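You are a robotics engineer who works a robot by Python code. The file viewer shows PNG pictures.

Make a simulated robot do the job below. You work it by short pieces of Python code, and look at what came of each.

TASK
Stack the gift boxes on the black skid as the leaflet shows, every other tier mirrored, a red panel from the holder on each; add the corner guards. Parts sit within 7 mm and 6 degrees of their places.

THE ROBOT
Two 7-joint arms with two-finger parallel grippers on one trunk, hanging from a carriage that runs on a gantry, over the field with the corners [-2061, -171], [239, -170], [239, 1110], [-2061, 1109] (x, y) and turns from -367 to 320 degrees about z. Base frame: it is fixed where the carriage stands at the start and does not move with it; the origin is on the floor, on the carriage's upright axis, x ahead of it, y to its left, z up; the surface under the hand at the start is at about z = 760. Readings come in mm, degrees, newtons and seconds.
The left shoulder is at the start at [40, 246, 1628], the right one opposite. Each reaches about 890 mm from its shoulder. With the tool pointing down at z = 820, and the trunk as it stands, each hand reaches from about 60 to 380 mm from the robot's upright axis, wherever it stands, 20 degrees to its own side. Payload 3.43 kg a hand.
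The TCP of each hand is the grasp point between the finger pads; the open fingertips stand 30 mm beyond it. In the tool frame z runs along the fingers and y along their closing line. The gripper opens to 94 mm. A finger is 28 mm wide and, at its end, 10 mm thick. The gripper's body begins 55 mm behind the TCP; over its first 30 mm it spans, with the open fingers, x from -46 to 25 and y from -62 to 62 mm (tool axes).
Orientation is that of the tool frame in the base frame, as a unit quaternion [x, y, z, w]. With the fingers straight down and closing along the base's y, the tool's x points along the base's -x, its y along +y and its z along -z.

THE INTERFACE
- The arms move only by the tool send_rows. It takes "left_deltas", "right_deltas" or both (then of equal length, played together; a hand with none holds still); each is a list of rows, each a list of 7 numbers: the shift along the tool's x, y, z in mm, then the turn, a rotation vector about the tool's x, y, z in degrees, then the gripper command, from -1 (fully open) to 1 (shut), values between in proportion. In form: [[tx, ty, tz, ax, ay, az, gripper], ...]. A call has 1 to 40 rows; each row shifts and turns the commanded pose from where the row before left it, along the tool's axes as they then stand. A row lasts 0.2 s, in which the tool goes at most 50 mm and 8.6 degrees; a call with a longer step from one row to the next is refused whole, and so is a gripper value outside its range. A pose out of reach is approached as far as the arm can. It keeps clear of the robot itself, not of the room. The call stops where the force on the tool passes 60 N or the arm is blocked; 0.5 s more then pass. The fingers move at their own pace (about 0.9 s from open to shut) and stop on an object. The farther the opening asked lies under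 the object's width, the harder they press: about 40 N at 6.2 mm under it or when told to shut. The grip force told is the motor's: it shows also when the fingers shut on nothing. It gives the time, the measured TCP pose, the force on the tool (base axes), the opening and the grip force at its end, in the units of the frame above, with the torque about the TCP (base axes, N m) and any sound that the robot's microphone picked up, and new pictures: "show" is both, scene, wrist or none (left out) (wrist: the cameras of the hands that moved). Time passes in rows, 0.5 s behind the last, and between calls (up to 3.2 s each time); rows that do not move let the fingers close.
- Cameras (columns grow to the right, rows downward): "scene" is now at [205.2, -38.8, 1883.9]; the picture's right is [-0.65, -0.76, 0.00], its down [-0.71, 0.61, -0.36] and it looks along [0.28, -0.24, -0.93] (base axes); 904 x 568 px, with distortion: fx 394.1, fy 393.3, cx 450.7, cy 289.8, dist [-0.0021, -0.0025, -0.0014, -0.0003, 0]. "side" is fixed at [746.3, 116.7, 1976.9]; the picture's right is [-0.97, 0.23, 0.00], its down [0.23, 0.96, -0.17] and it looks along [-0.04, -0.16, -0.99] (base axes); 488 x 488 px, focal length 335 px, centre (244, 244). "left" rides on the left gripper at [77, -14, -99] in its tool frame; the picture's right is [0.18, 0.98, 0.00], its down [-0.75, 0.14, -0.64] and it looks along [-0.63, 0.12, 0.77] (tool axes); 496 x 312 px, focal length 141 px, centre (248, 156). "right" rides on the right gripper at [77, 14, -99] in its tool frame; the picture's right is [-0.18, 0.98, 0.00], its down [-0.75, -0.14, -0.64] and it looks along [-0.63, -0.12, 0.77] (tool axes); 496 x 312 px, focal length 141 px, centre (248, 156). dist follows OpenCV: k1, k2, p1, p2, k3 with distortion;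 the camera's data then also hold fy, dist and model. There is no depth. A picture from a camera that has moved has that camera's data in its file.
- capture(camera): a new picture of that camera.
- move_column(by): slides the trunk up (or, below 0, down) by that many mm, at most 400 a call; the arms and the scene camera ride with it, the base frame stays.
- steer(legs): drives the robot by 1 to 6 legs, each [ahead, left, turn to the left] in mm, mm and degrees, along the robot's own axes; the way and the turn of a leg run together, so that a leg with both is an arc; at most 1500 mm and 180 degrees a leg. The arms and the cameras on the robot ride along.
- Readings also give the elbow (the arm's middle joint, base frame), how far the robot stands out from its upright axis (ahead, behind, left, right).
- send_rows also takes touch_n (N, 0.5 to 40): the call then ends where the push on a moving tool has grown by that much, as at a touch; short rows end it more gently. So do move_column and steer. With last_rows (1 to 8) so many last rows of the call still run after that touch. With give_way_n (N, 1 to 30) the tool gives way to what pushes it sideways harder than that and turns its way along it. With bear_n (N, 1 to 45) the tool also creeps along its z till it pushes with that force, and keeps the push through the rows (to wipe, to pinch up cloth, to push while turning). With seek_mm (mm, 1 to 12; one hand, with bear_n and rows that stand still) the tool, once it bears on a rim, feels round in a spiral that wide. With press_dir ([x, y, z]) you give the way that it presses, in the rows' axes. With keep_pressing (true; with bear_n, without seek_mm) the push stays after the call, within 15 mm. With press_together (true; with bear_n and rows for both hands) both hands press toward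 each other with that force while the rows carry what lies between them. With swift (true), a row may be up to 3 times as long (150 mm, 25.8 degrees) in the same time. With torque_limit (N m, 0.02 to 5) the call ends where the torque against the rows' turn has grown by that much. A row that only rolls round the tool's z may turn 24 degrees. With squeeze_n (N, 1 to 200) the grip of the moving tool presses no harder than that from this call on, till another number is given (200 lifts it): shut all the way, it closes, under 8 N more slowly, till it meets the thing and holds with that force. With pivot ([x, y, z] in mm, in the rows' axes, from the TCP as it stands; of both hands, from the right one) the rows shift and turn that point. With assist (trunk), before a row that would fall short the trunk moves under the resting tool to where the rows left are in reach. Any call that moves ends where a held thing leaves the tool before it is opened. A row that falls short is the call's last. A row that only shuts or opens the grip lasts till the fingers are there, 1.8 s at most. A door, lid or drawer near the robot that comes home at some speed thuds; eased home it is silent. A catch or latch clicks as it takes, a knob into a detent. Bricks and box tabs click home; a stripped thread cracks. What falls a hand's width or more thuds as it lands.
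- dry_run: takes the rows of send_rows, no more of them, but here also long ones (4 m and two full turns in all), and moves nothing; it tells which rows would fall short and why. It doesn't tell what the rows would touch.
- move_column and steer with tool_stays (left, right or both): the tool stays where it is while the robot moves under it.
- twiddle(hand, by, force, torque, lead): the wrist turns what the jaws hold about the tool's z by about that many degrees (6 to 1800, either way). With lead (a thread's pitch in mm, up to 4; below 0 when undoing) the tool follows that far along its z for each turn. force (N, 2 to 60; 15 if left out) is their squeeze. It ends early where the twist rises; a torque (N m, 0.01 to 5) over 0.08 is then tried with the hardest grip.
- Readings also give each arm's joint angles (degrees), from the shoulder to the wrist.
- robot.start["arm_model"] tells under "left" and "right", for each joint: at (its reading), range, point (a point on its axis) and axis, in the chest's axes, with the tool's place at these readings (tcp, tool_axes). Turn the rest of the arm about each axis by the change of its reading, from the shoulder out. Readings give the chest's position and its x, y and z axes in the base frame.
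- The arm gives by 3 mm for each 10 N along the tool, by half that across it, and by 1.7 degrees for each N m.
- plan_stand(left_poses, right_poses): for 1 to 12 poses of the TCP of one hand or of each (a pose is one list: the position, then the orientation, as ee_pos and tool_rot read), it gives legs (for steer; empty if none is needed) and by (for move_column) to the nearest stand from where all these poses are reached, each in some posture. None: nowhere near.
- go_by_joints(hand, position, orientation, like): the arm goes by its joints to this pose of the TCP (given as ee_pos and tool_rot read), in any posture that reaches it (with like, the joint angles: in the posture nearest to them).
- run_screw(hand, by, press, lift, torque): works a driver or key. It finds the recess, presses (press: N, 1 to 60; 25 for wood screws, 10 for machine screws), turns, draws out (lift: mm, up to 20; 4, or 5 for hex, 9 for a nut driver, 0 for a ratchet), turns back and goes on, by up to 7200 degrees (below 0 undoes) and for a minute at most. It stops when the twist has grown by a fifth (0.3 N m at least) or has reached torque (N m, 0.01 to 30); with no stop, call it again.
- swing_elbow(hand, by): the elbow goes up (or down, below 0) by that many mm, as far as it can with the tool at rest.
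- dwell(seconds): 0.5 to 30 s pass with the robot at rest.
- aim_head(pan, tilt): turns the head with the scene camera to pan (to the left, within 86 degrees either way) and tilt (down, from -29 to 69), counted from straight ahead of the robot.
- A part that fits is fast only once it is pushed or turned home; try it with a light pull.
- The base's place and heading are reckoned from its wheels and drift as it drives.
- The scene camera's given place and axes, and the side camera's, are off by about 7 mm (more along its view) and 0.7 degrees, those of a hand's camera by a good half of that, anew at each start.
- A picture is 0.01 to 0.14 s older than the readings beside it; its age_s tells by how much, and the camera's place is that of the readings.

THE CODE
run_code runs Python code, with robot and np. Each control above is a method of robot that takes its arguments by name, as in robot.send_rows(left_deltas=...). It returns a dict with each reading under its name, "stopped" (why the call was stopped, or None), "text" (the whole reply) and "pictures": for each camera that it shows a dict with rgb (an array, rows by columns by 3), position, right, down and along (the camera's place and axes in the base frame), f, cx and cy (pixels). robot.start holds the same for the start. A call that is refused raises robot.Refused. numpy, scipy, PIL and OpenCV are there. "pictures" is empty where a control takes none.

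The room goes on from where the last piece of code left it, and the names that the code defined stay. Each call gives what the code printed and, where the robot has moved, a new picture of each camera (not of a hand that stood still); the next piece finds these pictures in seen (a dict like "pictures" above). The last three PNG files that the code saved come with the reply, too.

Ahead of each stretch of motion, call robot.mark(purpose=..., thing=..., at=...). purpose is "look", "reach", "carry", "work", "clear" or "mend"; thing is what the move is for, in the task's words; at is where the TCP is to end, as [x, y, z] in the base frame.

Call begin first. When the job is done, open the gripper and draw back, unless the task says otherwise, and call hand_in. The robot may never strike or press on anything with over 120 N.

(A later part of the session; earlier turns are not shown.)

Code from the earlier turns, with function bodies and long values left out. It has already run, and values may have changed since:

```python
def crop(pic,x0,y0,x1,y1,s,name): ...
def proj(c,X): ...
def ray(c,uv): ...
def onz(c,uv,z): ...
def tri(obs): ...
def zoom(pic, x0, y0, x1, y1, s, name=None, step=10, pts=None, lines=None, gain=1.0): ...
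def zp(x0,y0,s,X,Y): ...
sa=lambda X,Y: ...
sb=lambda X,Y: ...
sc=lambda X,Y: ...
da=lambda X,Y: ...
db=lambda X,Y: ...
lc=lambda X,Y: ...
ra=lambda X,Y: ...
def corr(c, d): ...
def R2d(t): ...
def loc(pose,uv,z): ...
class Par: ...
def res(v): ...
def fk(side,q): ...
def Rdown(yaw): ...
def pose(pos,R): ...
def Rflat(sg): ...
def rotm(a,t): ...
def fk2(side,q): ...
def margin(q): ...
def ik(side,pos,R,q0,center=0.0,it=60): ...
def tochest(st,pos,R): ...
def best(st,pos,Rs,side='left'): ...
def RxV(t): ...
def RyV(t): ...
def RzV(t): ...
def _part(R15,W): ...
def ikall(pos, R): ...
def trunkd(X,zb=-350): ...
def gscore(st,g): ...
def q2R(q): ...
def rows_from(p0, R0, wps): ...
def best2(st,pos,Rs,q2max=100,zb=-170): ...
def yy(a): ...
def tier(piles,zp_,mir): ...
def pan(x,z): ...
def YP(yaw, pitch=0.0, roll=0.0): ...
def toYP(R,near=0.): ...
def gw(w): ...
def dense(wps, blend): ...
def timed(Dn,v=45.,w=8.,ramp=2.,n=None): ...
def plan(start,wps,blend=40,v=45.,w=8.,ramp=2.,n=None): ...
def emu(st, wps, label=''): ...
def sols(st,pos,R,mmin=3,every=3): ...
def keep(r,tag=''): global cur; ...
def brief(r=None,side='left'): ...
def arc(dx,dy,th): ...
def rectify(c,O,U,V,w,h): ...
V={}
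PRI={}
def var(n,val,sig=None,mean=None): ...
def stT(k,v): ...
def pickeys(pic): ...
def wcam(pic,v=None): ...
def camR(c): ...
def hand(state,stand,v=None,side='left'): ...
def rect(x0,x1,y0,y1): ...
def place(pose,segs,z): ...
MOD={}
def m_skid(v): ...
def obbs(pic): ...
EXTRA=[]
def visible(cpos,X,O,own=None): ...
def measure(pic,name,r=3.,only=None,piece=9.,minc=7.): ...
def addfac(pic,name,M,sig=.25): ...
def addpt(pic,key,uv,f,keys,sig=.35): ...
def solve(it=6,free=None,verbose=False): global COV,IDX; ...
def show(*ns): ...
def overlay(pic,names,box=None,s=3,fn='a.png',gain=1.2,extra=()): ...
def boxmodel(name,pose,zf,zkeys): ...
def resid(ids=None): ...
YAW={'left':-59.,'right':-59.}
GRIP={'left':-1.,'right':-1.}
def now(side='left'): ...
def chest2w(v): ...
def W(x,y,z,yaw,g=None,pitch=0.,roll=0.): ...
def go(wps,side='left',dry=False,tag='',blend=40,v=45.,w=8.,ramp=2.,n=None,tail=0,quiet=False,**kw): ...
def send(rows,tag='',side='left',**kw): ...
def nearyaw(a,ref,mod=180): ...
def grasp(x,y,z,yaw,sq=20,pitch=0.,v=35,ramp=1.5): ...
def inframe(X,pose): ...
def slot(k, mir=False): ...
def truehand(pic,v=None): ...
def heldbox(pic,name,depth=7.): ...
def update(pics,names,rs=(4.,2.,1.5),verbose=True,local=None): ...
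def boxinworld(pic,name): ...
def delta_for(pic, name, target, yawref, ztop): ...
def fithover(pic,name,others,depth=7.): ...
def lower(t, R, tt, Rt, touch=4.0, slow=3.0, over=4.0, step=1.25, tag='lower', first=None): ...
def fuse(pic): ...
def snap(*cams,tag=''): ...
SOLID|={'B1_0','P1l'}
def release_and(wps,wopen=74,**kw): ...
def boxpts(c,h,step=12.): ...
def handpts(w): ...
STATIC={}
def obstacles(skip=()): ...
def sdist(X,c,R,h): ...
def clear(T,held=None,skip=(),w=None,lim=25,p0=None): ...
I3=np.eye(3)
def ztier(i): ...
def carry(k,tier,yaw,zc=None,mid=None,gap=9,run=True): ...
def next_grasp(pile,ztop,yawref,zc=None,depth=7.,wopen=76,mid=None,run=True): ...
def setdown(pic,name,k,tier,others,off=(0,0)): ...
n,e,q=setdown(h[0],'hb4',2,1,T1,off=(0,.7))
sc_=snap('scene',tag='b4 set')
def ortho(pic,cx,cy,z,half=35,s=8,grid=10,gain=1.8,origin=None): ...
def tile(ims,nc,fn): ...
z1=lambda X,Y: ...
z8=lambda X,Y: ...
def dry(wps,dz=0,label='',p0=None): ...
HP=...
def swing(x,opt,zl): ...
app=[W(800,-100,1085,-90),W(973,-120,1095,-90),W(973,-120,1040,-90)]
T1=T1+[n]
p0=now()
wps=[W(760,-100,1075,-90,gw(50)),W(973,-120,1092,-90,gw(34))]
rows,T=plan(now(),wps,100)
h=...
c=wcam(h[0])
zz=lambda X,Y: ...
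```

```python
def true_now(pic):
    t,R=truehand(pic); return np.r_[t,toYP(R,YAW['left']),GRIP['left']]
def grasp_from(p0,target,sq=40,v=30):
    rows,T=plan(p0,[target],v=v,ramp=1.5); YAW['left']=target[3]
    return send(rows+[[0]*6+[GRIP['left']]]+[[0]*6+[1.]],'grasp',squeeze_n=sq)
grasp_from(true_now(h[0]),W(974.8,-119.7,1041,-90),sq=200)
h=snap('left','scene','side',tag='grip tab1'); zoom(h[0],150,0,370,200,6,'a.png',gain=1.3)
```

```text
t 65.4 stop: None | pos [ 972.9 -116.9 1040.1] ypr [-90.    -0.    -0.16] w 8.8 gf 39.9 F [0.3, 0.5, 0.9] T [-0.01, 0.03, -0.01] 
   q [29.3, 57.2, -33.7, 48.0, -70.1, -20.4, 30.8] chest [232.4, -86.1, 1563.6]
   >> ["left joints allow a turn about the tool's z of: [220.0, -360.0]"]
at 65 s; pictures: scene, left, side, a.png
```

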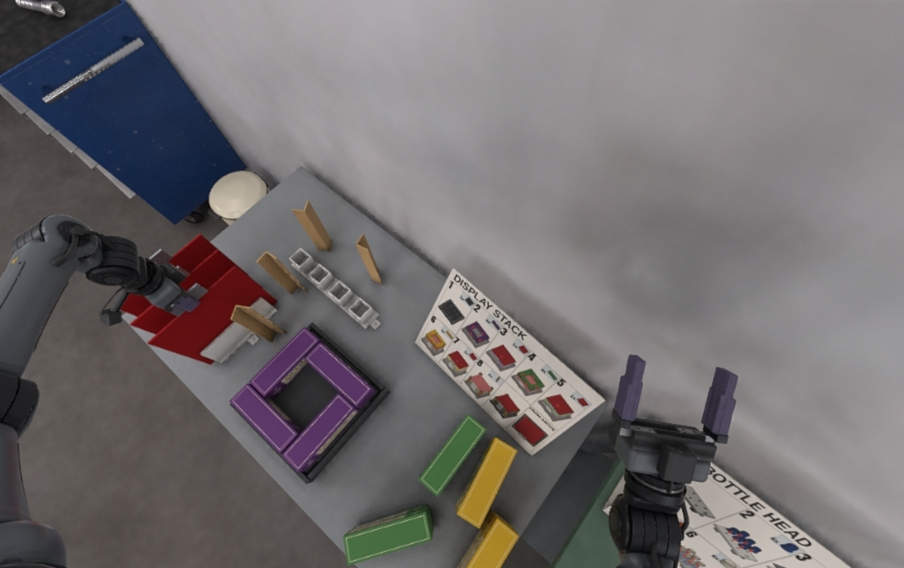

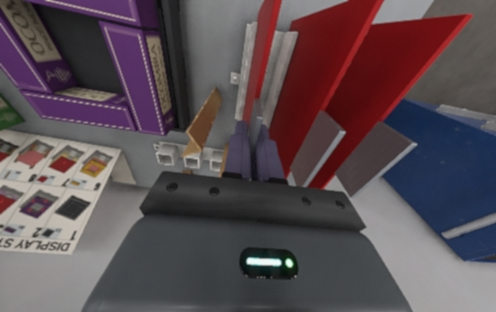

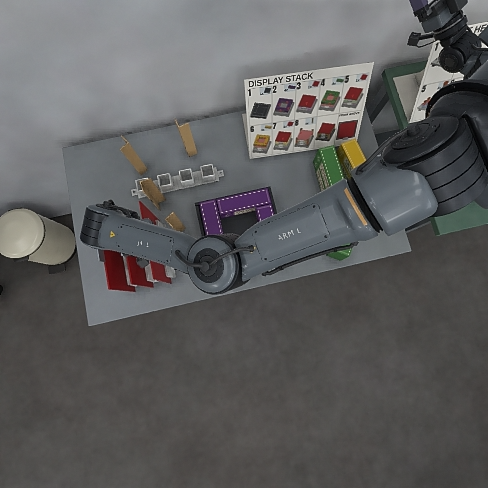

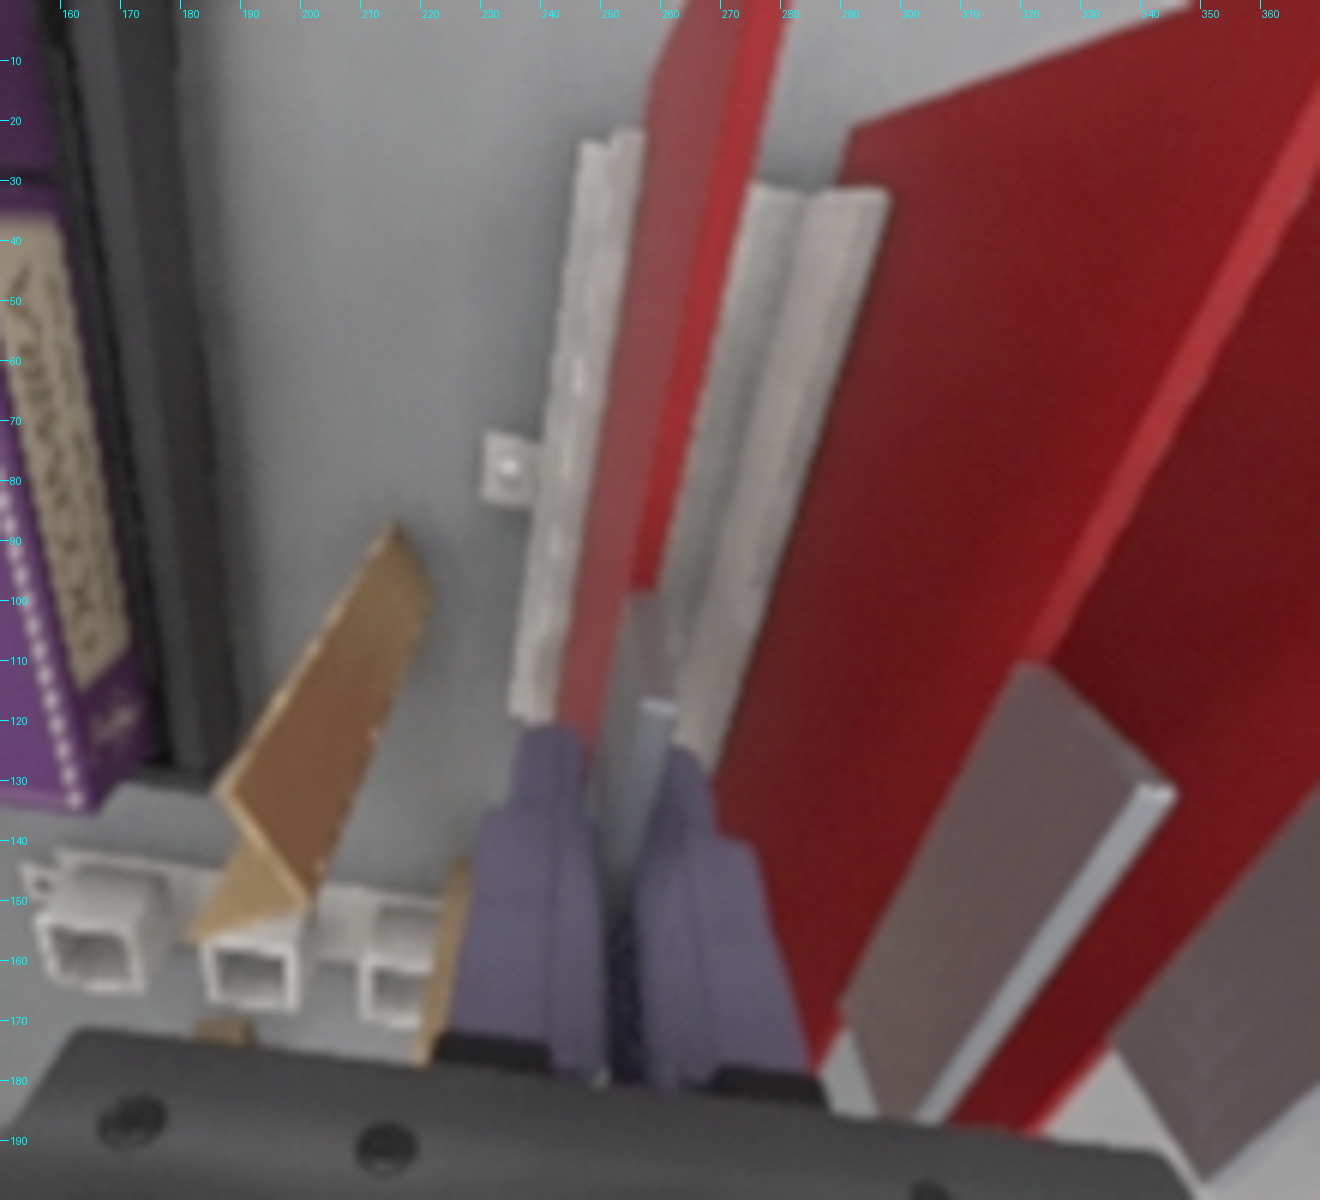

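```python
robot.mark(purpose='carry',thing='red panel',at=[689.,33.,875.])
p0=true_now(h[0]); STATIC.pop('panel1'); STATIC.pop('tab1')
rows,T=plan(p0,[W(p0[0]+.5,p0[1],1134,-90)],v=22,ramp=1.5); send(rows+[[0]*6+[1.]]*2,'lift panel')
h=snap('left','scene','side',tag='panel1 lifted')
def swing(p0,zl,s=1,zh=1135):
    ye=-90+90*s
    return [W(p0[0]-10,80,zh,-90),W(865,175,zh,-90+65*s,pitch=14*s),W(755,150,zh-(zh-zl)*.22,ye,pitch=52*s),W(700,70,zl+(zh-zl)*.3,ye,pitch=80*s),W(689,33,zl,ye,pitch=90*s)]
sw=swing(now(),990); rows,T=plan(now(),sw,80,v=38,w=7); print(len(rows)); clear(T,HP,w=10,lim=45); go(sw,blend=80,v=38,w=7,dry=True)
```

```text
t 67.3 stop: None | pos [ 974.4 -119.5 1132. ] ypr [-90.    -0.    -0.16] w 8.8 gf 39.8 F [0.2, 0.7, -3.0] T [0.0, 0.03, -0.02] 
   q [32.8, 68.0, -37.3, 64.3, -79.4, -15.4, 44.5] chest [231.6, -86.2, 1563.9]
   >> ["left joints allow a turn about the tool's z of: [220.0, -130.0]"]
27
   clearance: [(14.8, 'held', 'holder', (974, -117, 1132)), (19.7, 'held', 'g4', (969, -25, 1133)), (20.8, 'held', 'B1_1', (808, 161, 1118)), (37.4, 'held', 'B1_2', (791, 156, 1112)), (40.3, 'held', 'g3', (974, -117, 1132)), (43.1, 'held', 'B1_0', (778, 152, 1107))]
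dry 27 rows: every row is in reach
at 67 s; pictures: scene, left, side
```

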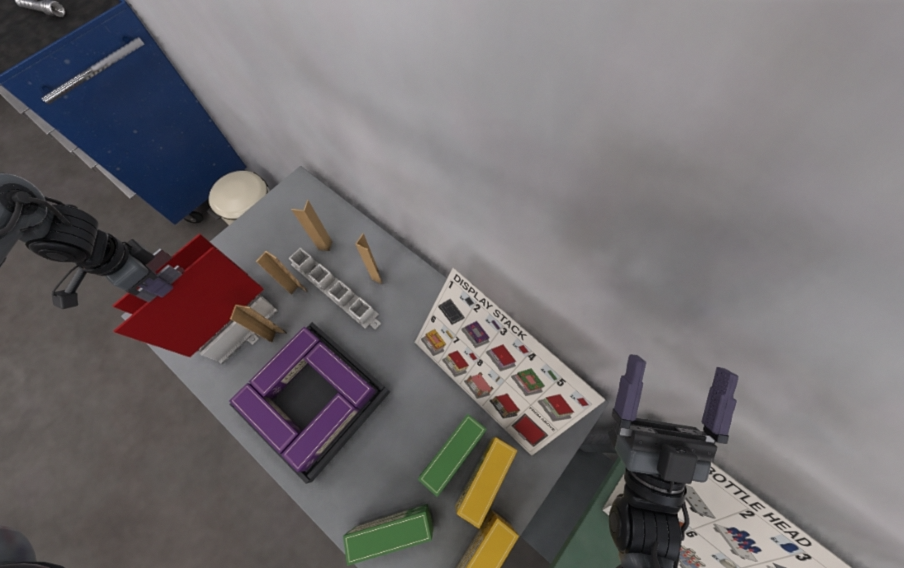

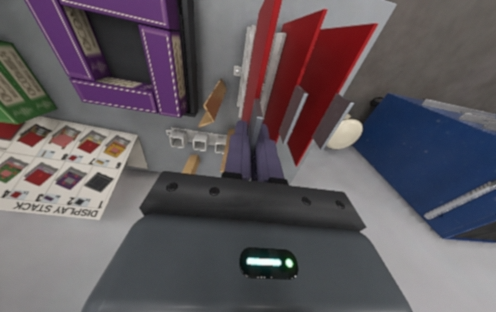

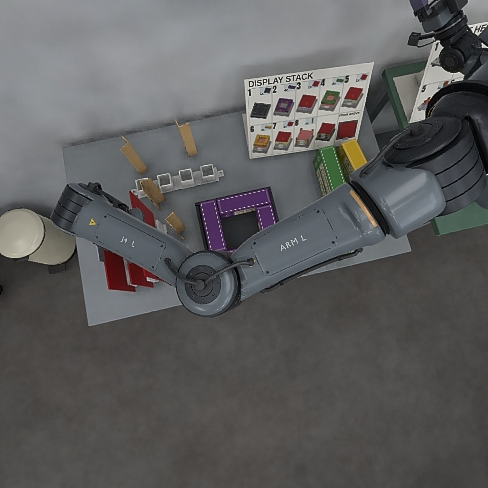

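```python
go(sw,blend=80,v=38,w=7,tag='swing1',tail=2)
h=snap('left','scene','side',tag='panel1 level'); zoom(h[0],0,0,496,312,3,'a.png',gain=1.2,step=20); zoom(h[1],180,300,400,520,6,'b.png'); zoom(h[2],175,170,315,320,9,'c.png')
```

```text
t 75.0 stop: None | pos [689.8  35.1 990.8] ypr [-13.96  89.33 -14.12] w 9.2 gf 39.7 F [0.0, -0.5, -1.7] T [0.46, 0.02, 0.03] 
   q [-30.0, 30.7, -18.5, 39.5, 55.8, 88.4, 160.8] chest [231.7, -86.1, 1564.0]
   >> ["left joints allow a turn about the tool's z of: [300.0, -120.0]"]
at 75 s; pictures: scene, left, side, a.png, b.png, c.png
```

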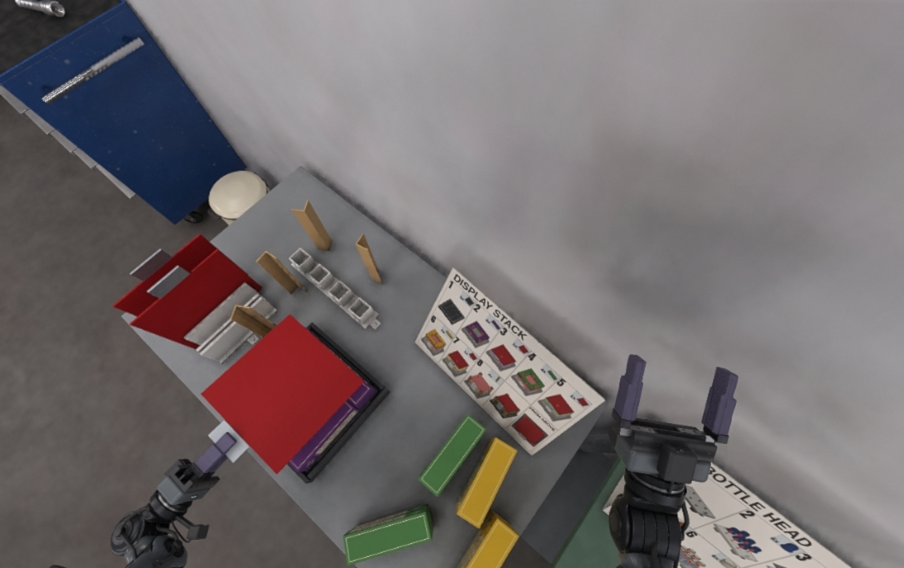

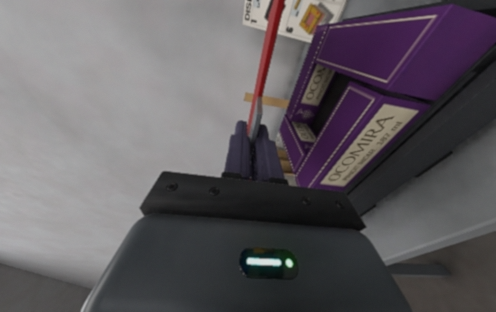

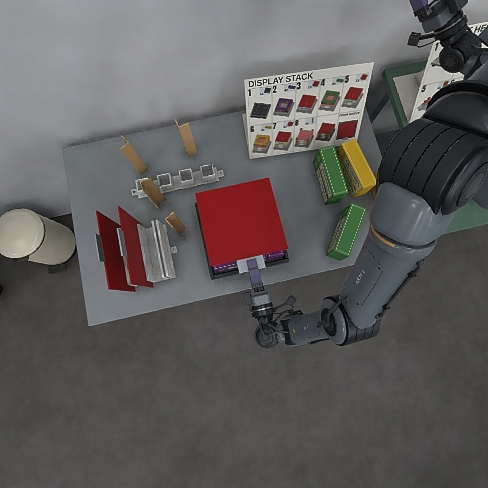

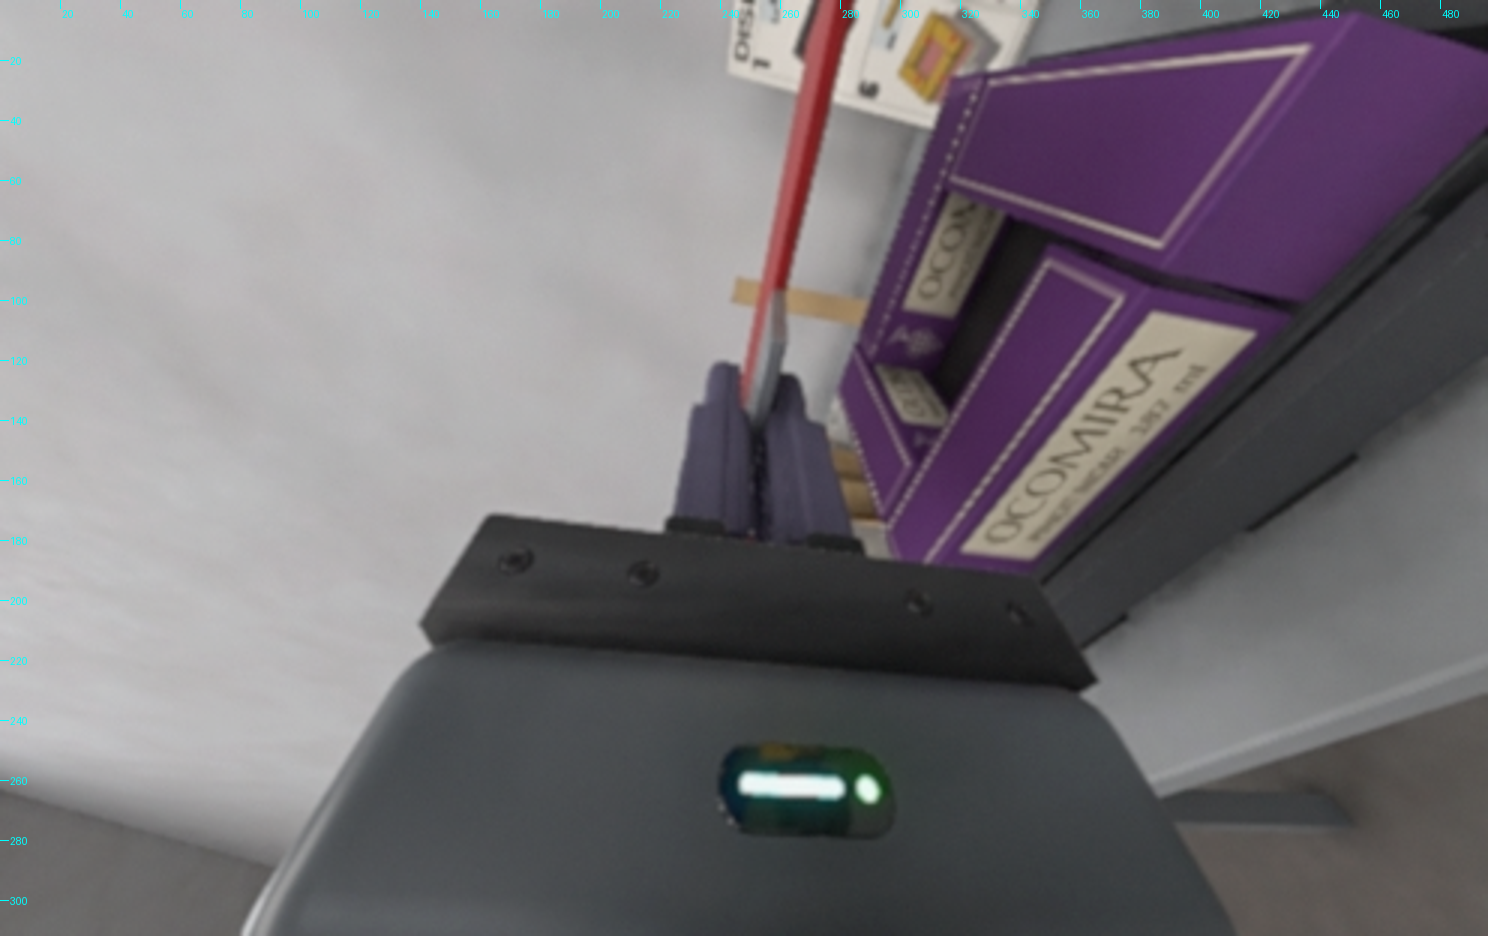

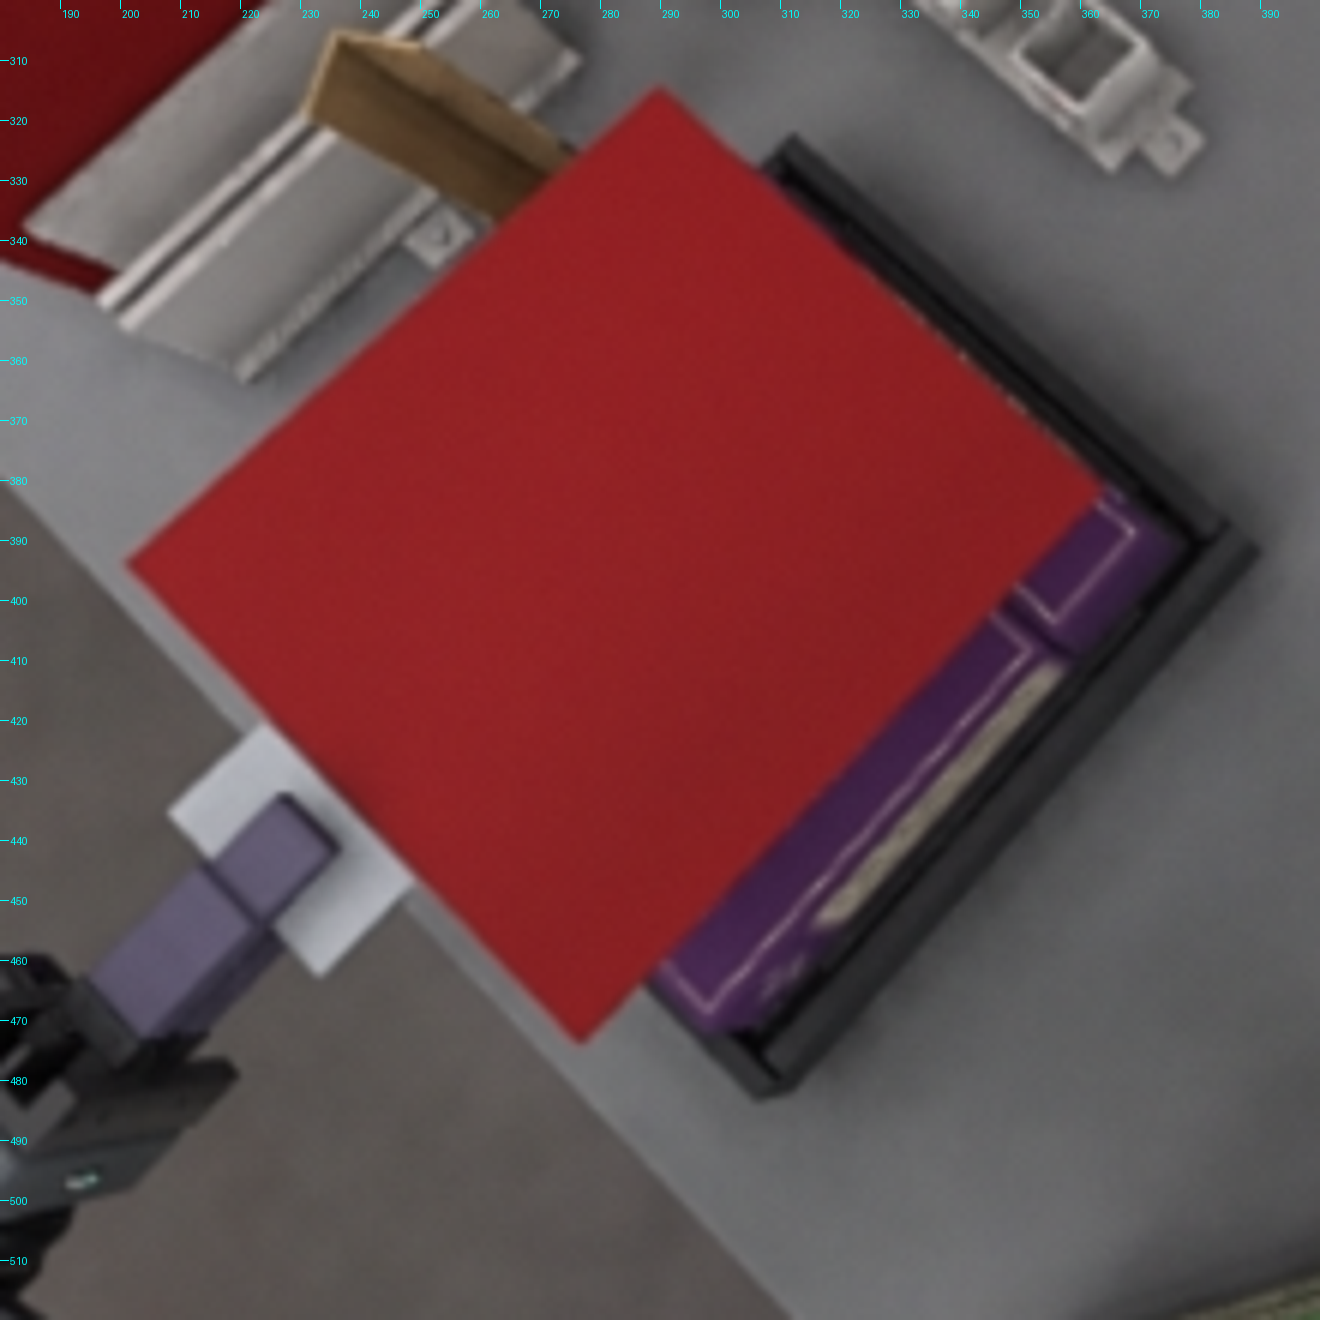

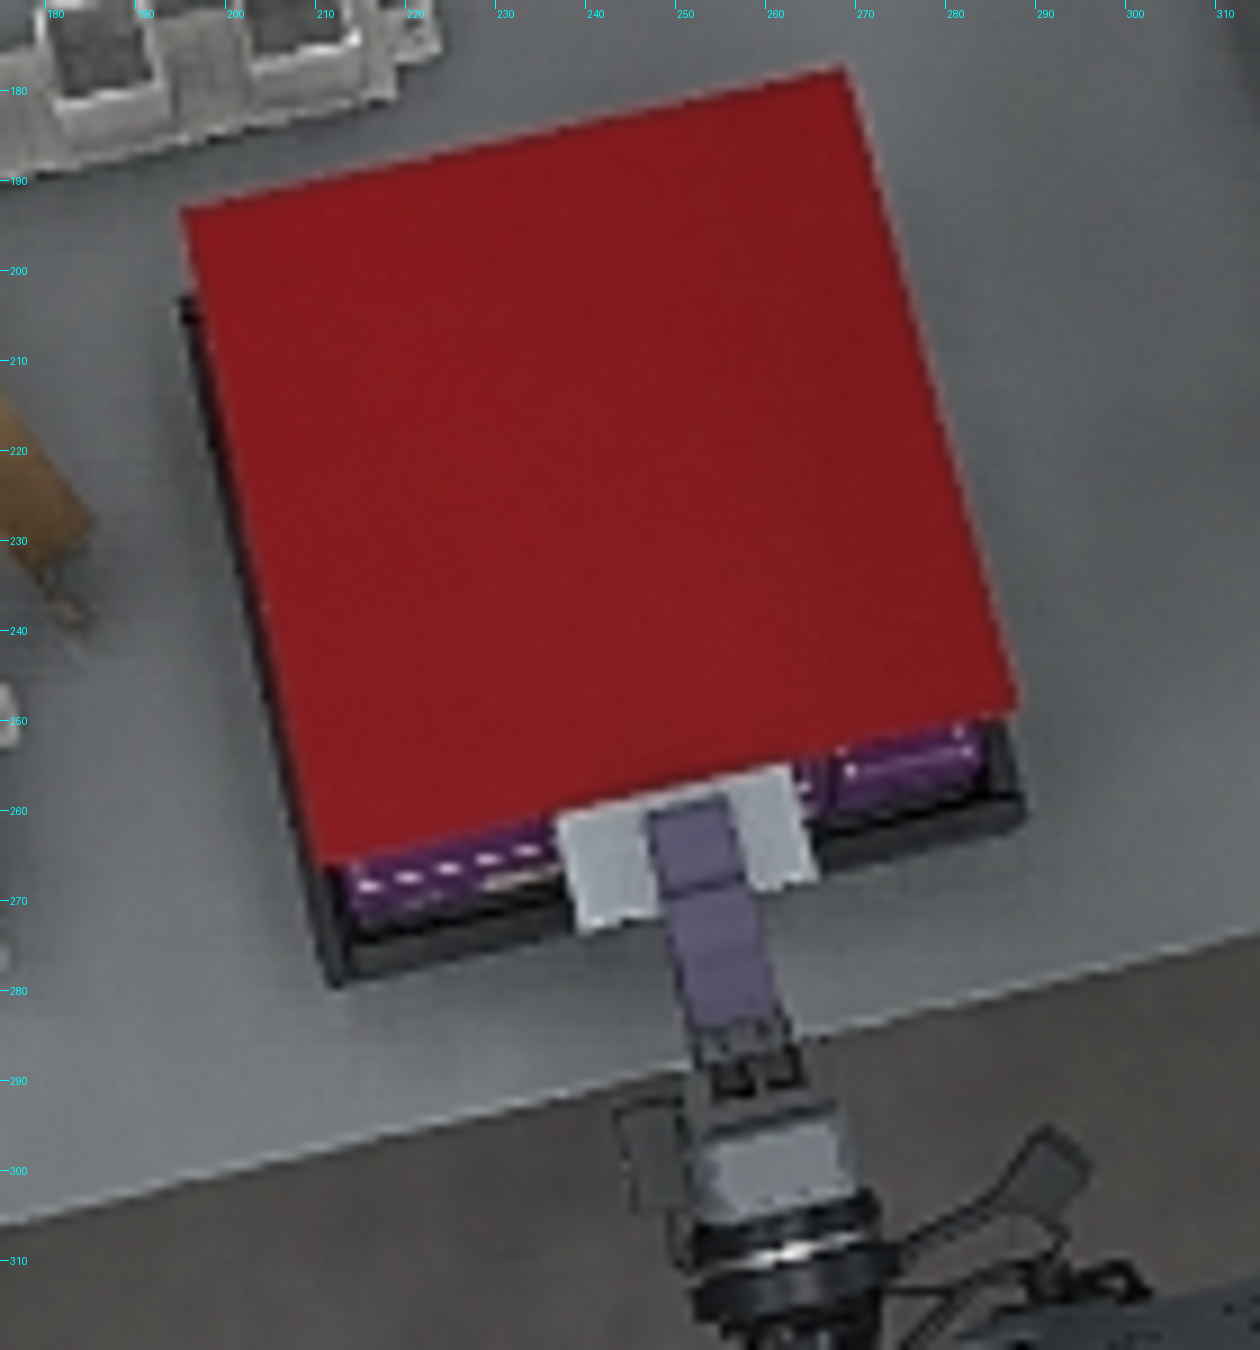

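```python
_toYP=toYP
def toYP(R,near=0.):
    if abs(R[2,1])<.85: return _toYP(R,near)
    yaw=np.degrees(np.arctan2(-R[1,0],-R[0,0])); yaw=near+(yaw-near+180)%360-180; M=Rdown(yaw).T@R
    return np.array([yaw,np.degrees(np.arctan2(M[2,1],M[1,1])),0.])
var('pd',[119.3,119.3,40.3,40.5],[3,3,3,3])   # half width, half length, tab half width, tab length
def panR(h): return rotm((0,0,1),np.radians(h[3]))@rotm((1,0,0),np.radians(h[4]))@rotm((0,1,0),np.radians(h[5]))
def pansegs(h,v,campos):
    a,b,tw,tl=v['pd']; R=panR(h); cl=(campos-h[:3])@R; t=v['tp'][0]
    S_=[((-a,-b),(a,-b),(0,-1)),((a,-b),(a,b),(1,0)),((a,b),(tw+2,b),(0,1)),((-tw-2,b),(-a,b),(0,1)),((-a,b),(-a,-b),(-1,0)),
        ((tw,b),(tw,b+tl),(1,0)),((tw,b+tl),(18,b+tl),(0,1)),((-18,b+tl),(-tw,b+tl),(0,1)),((-tw,b+tl),(-tw,b),(-1,0))]
    out=[]
    for p1,p2,nr in S_:
        z=-t if (cl[:2]-p1)@np.array(nr)>0 else 0.; out.append([[*p1,z],[*p2,z]])
    return np.array(out)@R.T+h[:3]
def panmodel(name,pic,getpose,keys):
    cp=wcam(pic)['position'].copy(); n=name+'@%d'%pic['id']
    MOD[n]=(keys+['pd','tp'],lambda v:pansegs(getpose(v),v,cp),['edge']*9); return n
def measure_red(pic,name,r=3.):
    # silhouette of the red sheet by its colour, tab edges by brightness
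    if '_f' not in pic: pic['_f']=pic['rgb'].astype(np.float32)
    f0=pic['_f']; red=np.clip(f0[...,0]-np.maximum(f0[...,1],f0[...,2]),0,None); pic['_f']=np.dstack([red]*3)
    M=measure(pic,name,r=r,only=range(5),minc=25); pic['_f']=f0
    M2=measure(pic,name,r=r,only=range(5,9),minc=25); return np.vstack([m for m in (M,M2) if len(m)]) if len(M)+len(M2) else np.array([])
def fitpanel(name,pics,init,sig=None,rs=(6,3,2),freed=()):
    var(name,init,sig); ns=[panmodel(name,q,lambda v:v[name],[name]) for q in pics]
    for r_ in rs:
        for q,n_ in zip(pics,ns): addfac(q,n_,measure_red(q,n_,r_),sig=.3)
        solve(it=5,free={name,*freed,*['n%d'%q['id'] for q in pics if q['cam']!='side']})
    show(name,*freed); resid([q['id'] for q in pics]); return ns
EXTRA[:]=[('pp',np.array([689,-125,980.]),I3,np.array([121,121,1.]))]
update(h,T1,rs=(3,2),local='only'); EXTRA[:]=[]
t,R=truehand(h[0]); print(t,toYP(R))
ns=fitpanel('pan1a',h[1:],[688,-124,980,0,4,0],freed=('pd',))
hp=V['pan1a']; tabend=hp[:3]+panR(hp)@[0,V['pd'][1]+V['pd'][3],-2]; print('tab end in tool',R.T@(tabend-t),'sheet edge in tool',R.T@(hp[:3]+panR(hp)@[0,V['pd'][1],-2]-t))
overlay(h[1],[ns[0]],(180,300,400,520),6,'b.png'); overlay(h[2],[ns[1]],(175,170,315,320),9,'c.png'); overlay(h[0],[panmodel('pan1a',h[0],lambda v:v['pan1a'],['pan1a'])],(200,0,330,190),7,'a.png')
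```

```text
[688.94  36.34 989.6 ] [ 0.25 89.33  0.  ]
pan1a [ 691.17 -121.54  978.17   -0.03    5.21    0.16] +- [0.2  0.23 0.62 0.09 0.25 0.27]
pd [119.44 119.28  39.21  39.97] +- [0.2  0.17 0.31 0.36]
(46, 'B1_3') 4 0.36; (46, 'B1_2') 10 0.30; (47, 'B1_1') 2 0.23; (47, 'B1_2') 1 0.33; (46, 'pan1a@46') 37 0.37; (47, 'pan1a@47') 32 0.29; 
tab end in tool [-2.33 -1.04 -0.9 ] sheet edge in tool [-2.12  2.13 38.94]
at 75 s; pictures: b.png, c.png, a.png
```

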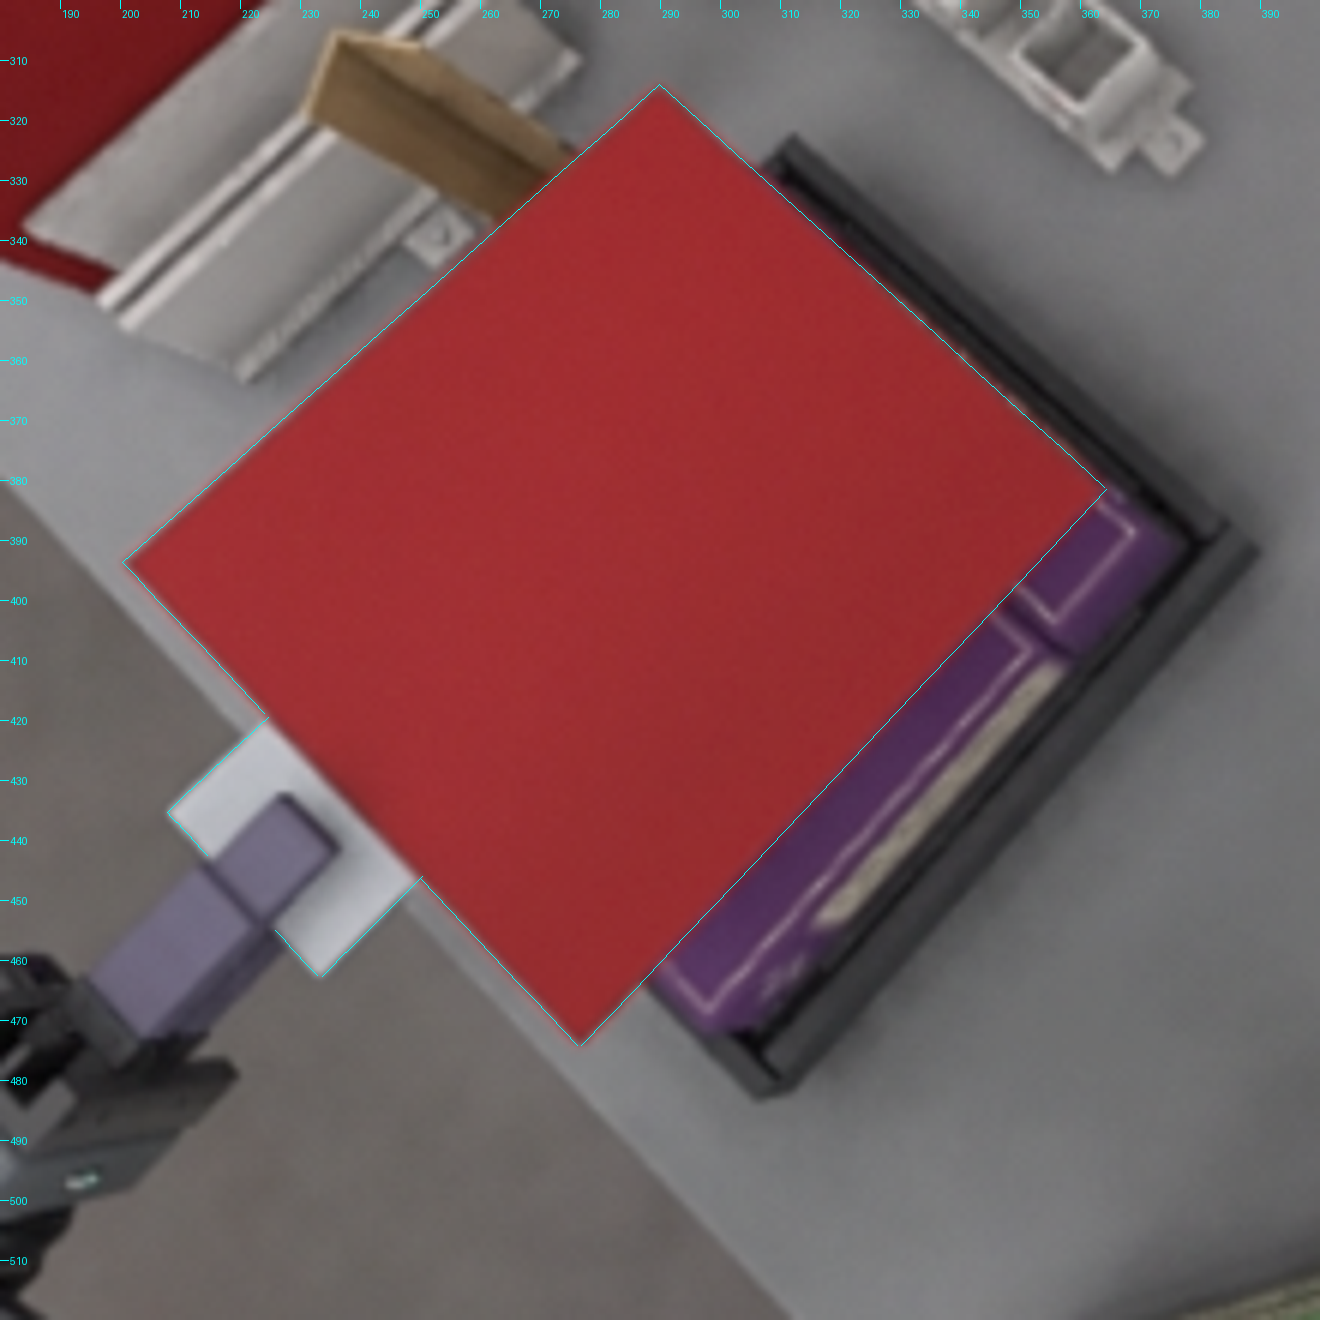

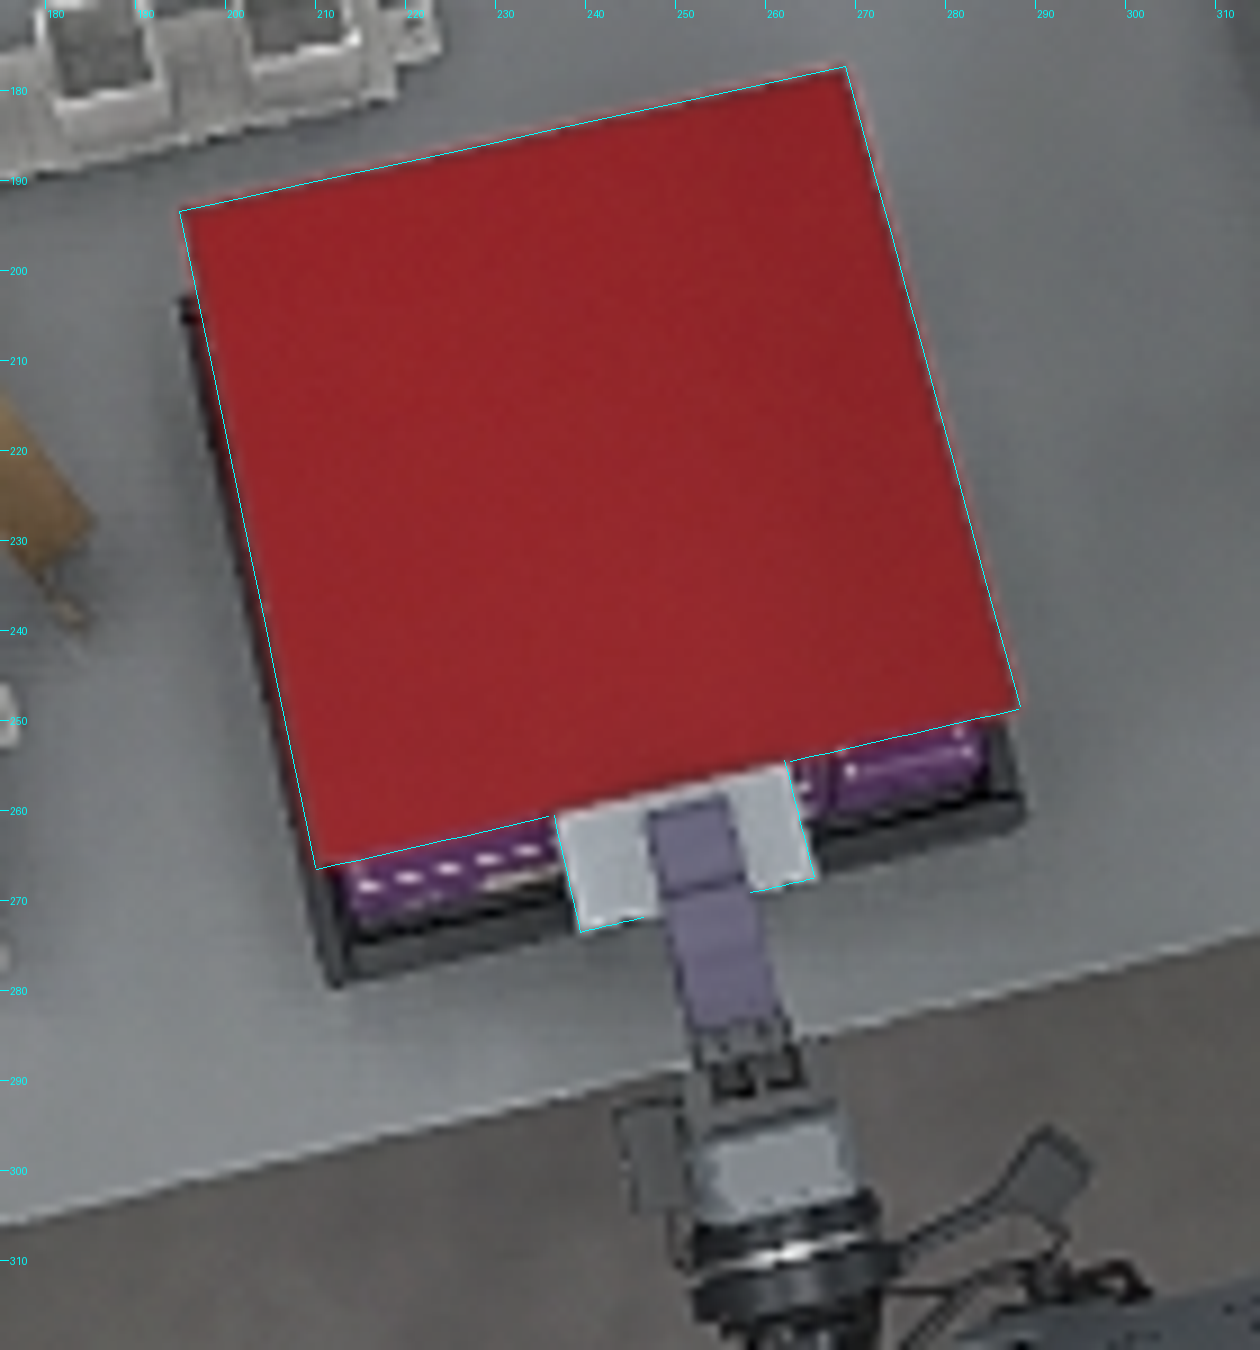

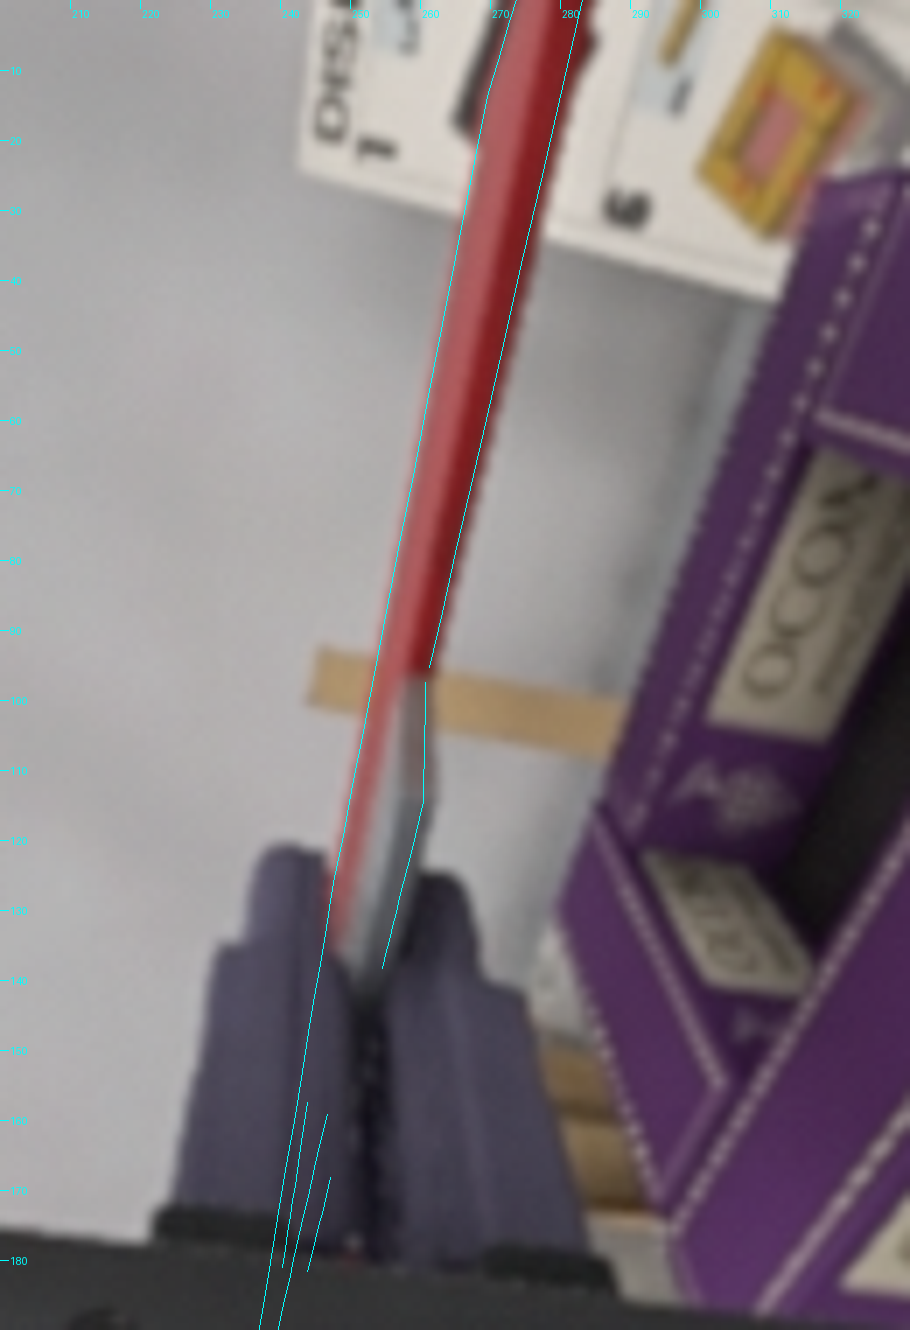

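```python
PRI['pd']=(V['pd'].copy(),np.array([.3]*4))
print(V['zd']+V['H'])
if dry([W(687,38,875,0,pitch=94)],-80,'lay'):
    r=keep(robot.move_column(by=-80),'col'); brief(); print([l for l in r['text'].split('\n') if 'stop' in l or 'sound' in l])
    h=snap('left','scene','side',tag='panel1 hover'); t,R=truehand(h[0])
    ns=fitpanel('pan1b',h[1:],V['pan1a']+[0,0,-80,0,0,0],rs=(4,2,2))
    hp=V['pan1b']; print('tab end in tool',R.T@(hp[:3]+panR(hp)@[0,V['pd'][1]+V['pd'][3],-2]-t),t,toYP(R))
```

```text
[872.63]
lay every row is in reach
t 76.6 stop: None | pos [689.1  34.1 910.6] ypr [ 0.08 89.51  0.  ] w 9.2 gf 40.1 F [-0.4, 0.2, -3.3] T [0.45, 0.03, 0.0] 
   q [-30.6, 31.2, -18.9, 40.6, 55.7, 87.6, 160.5] chest [233.2, -86.2, 1482.1]
[]
pan1b [ 691.18 -121.11  901.02   -0.15    5.32    0.33] +- [0.26 0.4  1.02 0.1  0.27 0.22]
(49, 'pan1b@49') 37 0.32; (50, 'pan1b@50') 27 0.34; 
tab end in tool [-2.59 -2.73 -3.07] [689.01  34.59 911.04] [ 0.11 89.45  0.  ]
at 77 s; pictures: scene, right, left, side
```

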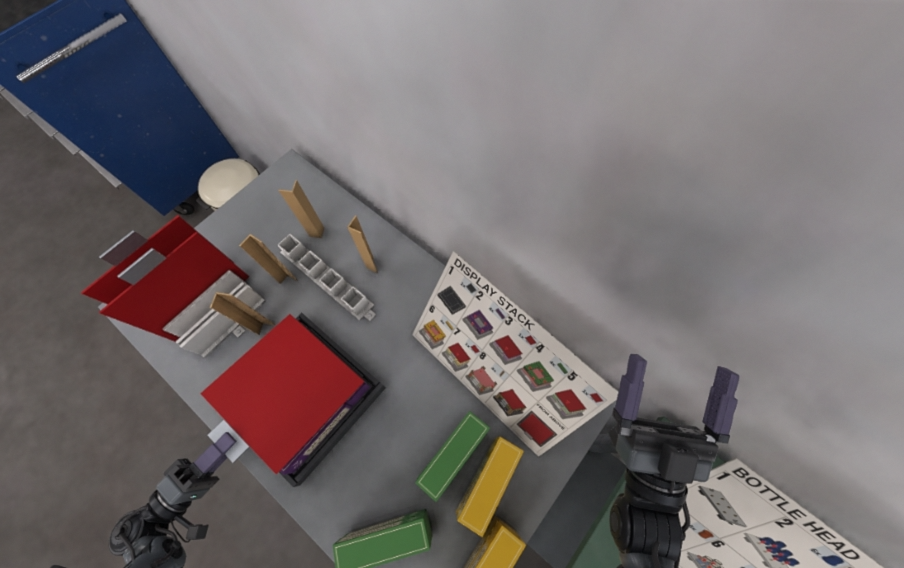

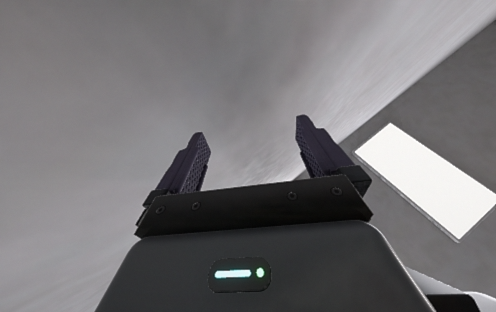

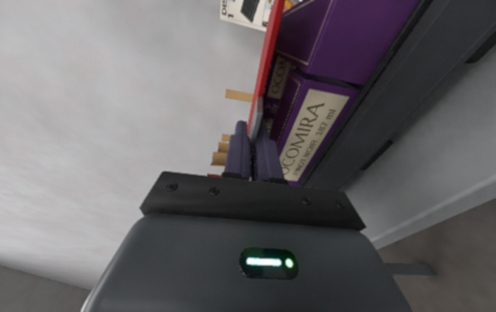

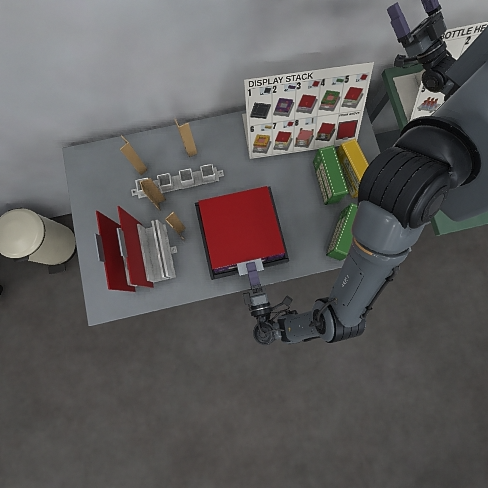

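```python
PILES=['G1','G2','Y1','Y2']
update([h[1]],PILES,rs=(2,1.5),local='only'); ns=fitpanel('pan1b',h[1:],V['pan1b'].copy(),rs=(2,2))
def panel_target(pic,name,tier,pitch=.7):
    t,R=truehand(pic); hp=V[name]; tgt=np.array([*V['sk'][:2],ztier(tier)+V['tp'][0]+119*np.sin(np.radians(pitch))*0-0,V['sk'][2],pitch,0.])
    Dr=panR(tgt)@panR(hp).T; return t,R,tgt[:3]+Dr@(t-hp[:3]),Dr@R
t,R,tt,Rt=panel_target(h[0],'pan1b',1); print(tt-t,toYP(Rt),tt)
lower(t,R,tt,Rt,touch=4,slow=5,over=5,first=15,tag='lay1')
h=snap('left','scene','side',tag='panel1 down'); update([h[1]],PILES,rs=(2,1.5),local='only')
ns=fitpanel('pan1c',h[1:],[*V['sk'][:2],ztier(1)+4,0,0,0],rs=(3,2,2)); print(V['sk'],ztier(1))
zoom(h[0],150,0,400,200,6,'a.png',gain=1.2)
```

```text
pan1b [ 690.95 -121.52  899.64   -0.15    5.28    0.24] +- [0.19 0.23 0.58 0.08 0.26 0.21]
(49, 'pan1b@49') 37 0.36; (50, 'pan1b@50') 27 0.45; (49, 'G1') 20 0.20; (49, 'G2') 18 0.27; (49, 'Y1') 20 0.38; (49, 'Y2') 8 2.24; 
[ -2.29   1.9  -35.52] [ 0.26 94.03  0.  ] [686.72  36.5  875.52]
t 79.8 stop: stopped in row 14 (left hand): the force on the tool changed by as much as was asked; the commanded pose now lies on the row's line, as far along as the tool got | pos [687.   36.5 876.3] ypr [ 0.   94.13  0.  ] w 9.2 gf 40.0 F [-0.8, -0.1, 2.0] T [0.29, 0.15, -0.02] 
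   q [-18.8, 26.9, -15.2, 20.9, 22.8, 103.0, 131.9] chest [233.3, -86.2, 1482.2]
   >> ["left joints allow a turn about the tool's z of: [290.0, -80.0]", "stopped in row 14 (left hand): the force on the tool changed by as much as was asked; the commanded pose now lies on the row's line, as far along as the tool got"]
   expected contact z 875.5 now 876.3
pan1c [ 688.6  -120.65  877.86   -0.23    0.35    0.55] +- [0.2  0.23 0.61 0.09 0.27 0.21]
(52, 'G1') 20 0.19; (52, 'G2') 17 0.23; (52, 'Y1') 20 0.35; (52, 'Y2') 8 1.65; (52, 'pan1c@52') 37 0.30; (53, 'pan1c@53') 27 0.31; 
[ 689.04 -120.03   -0.  ] 872.6303974237829
at 80 s; pictures: scene, left, side, a.png
```

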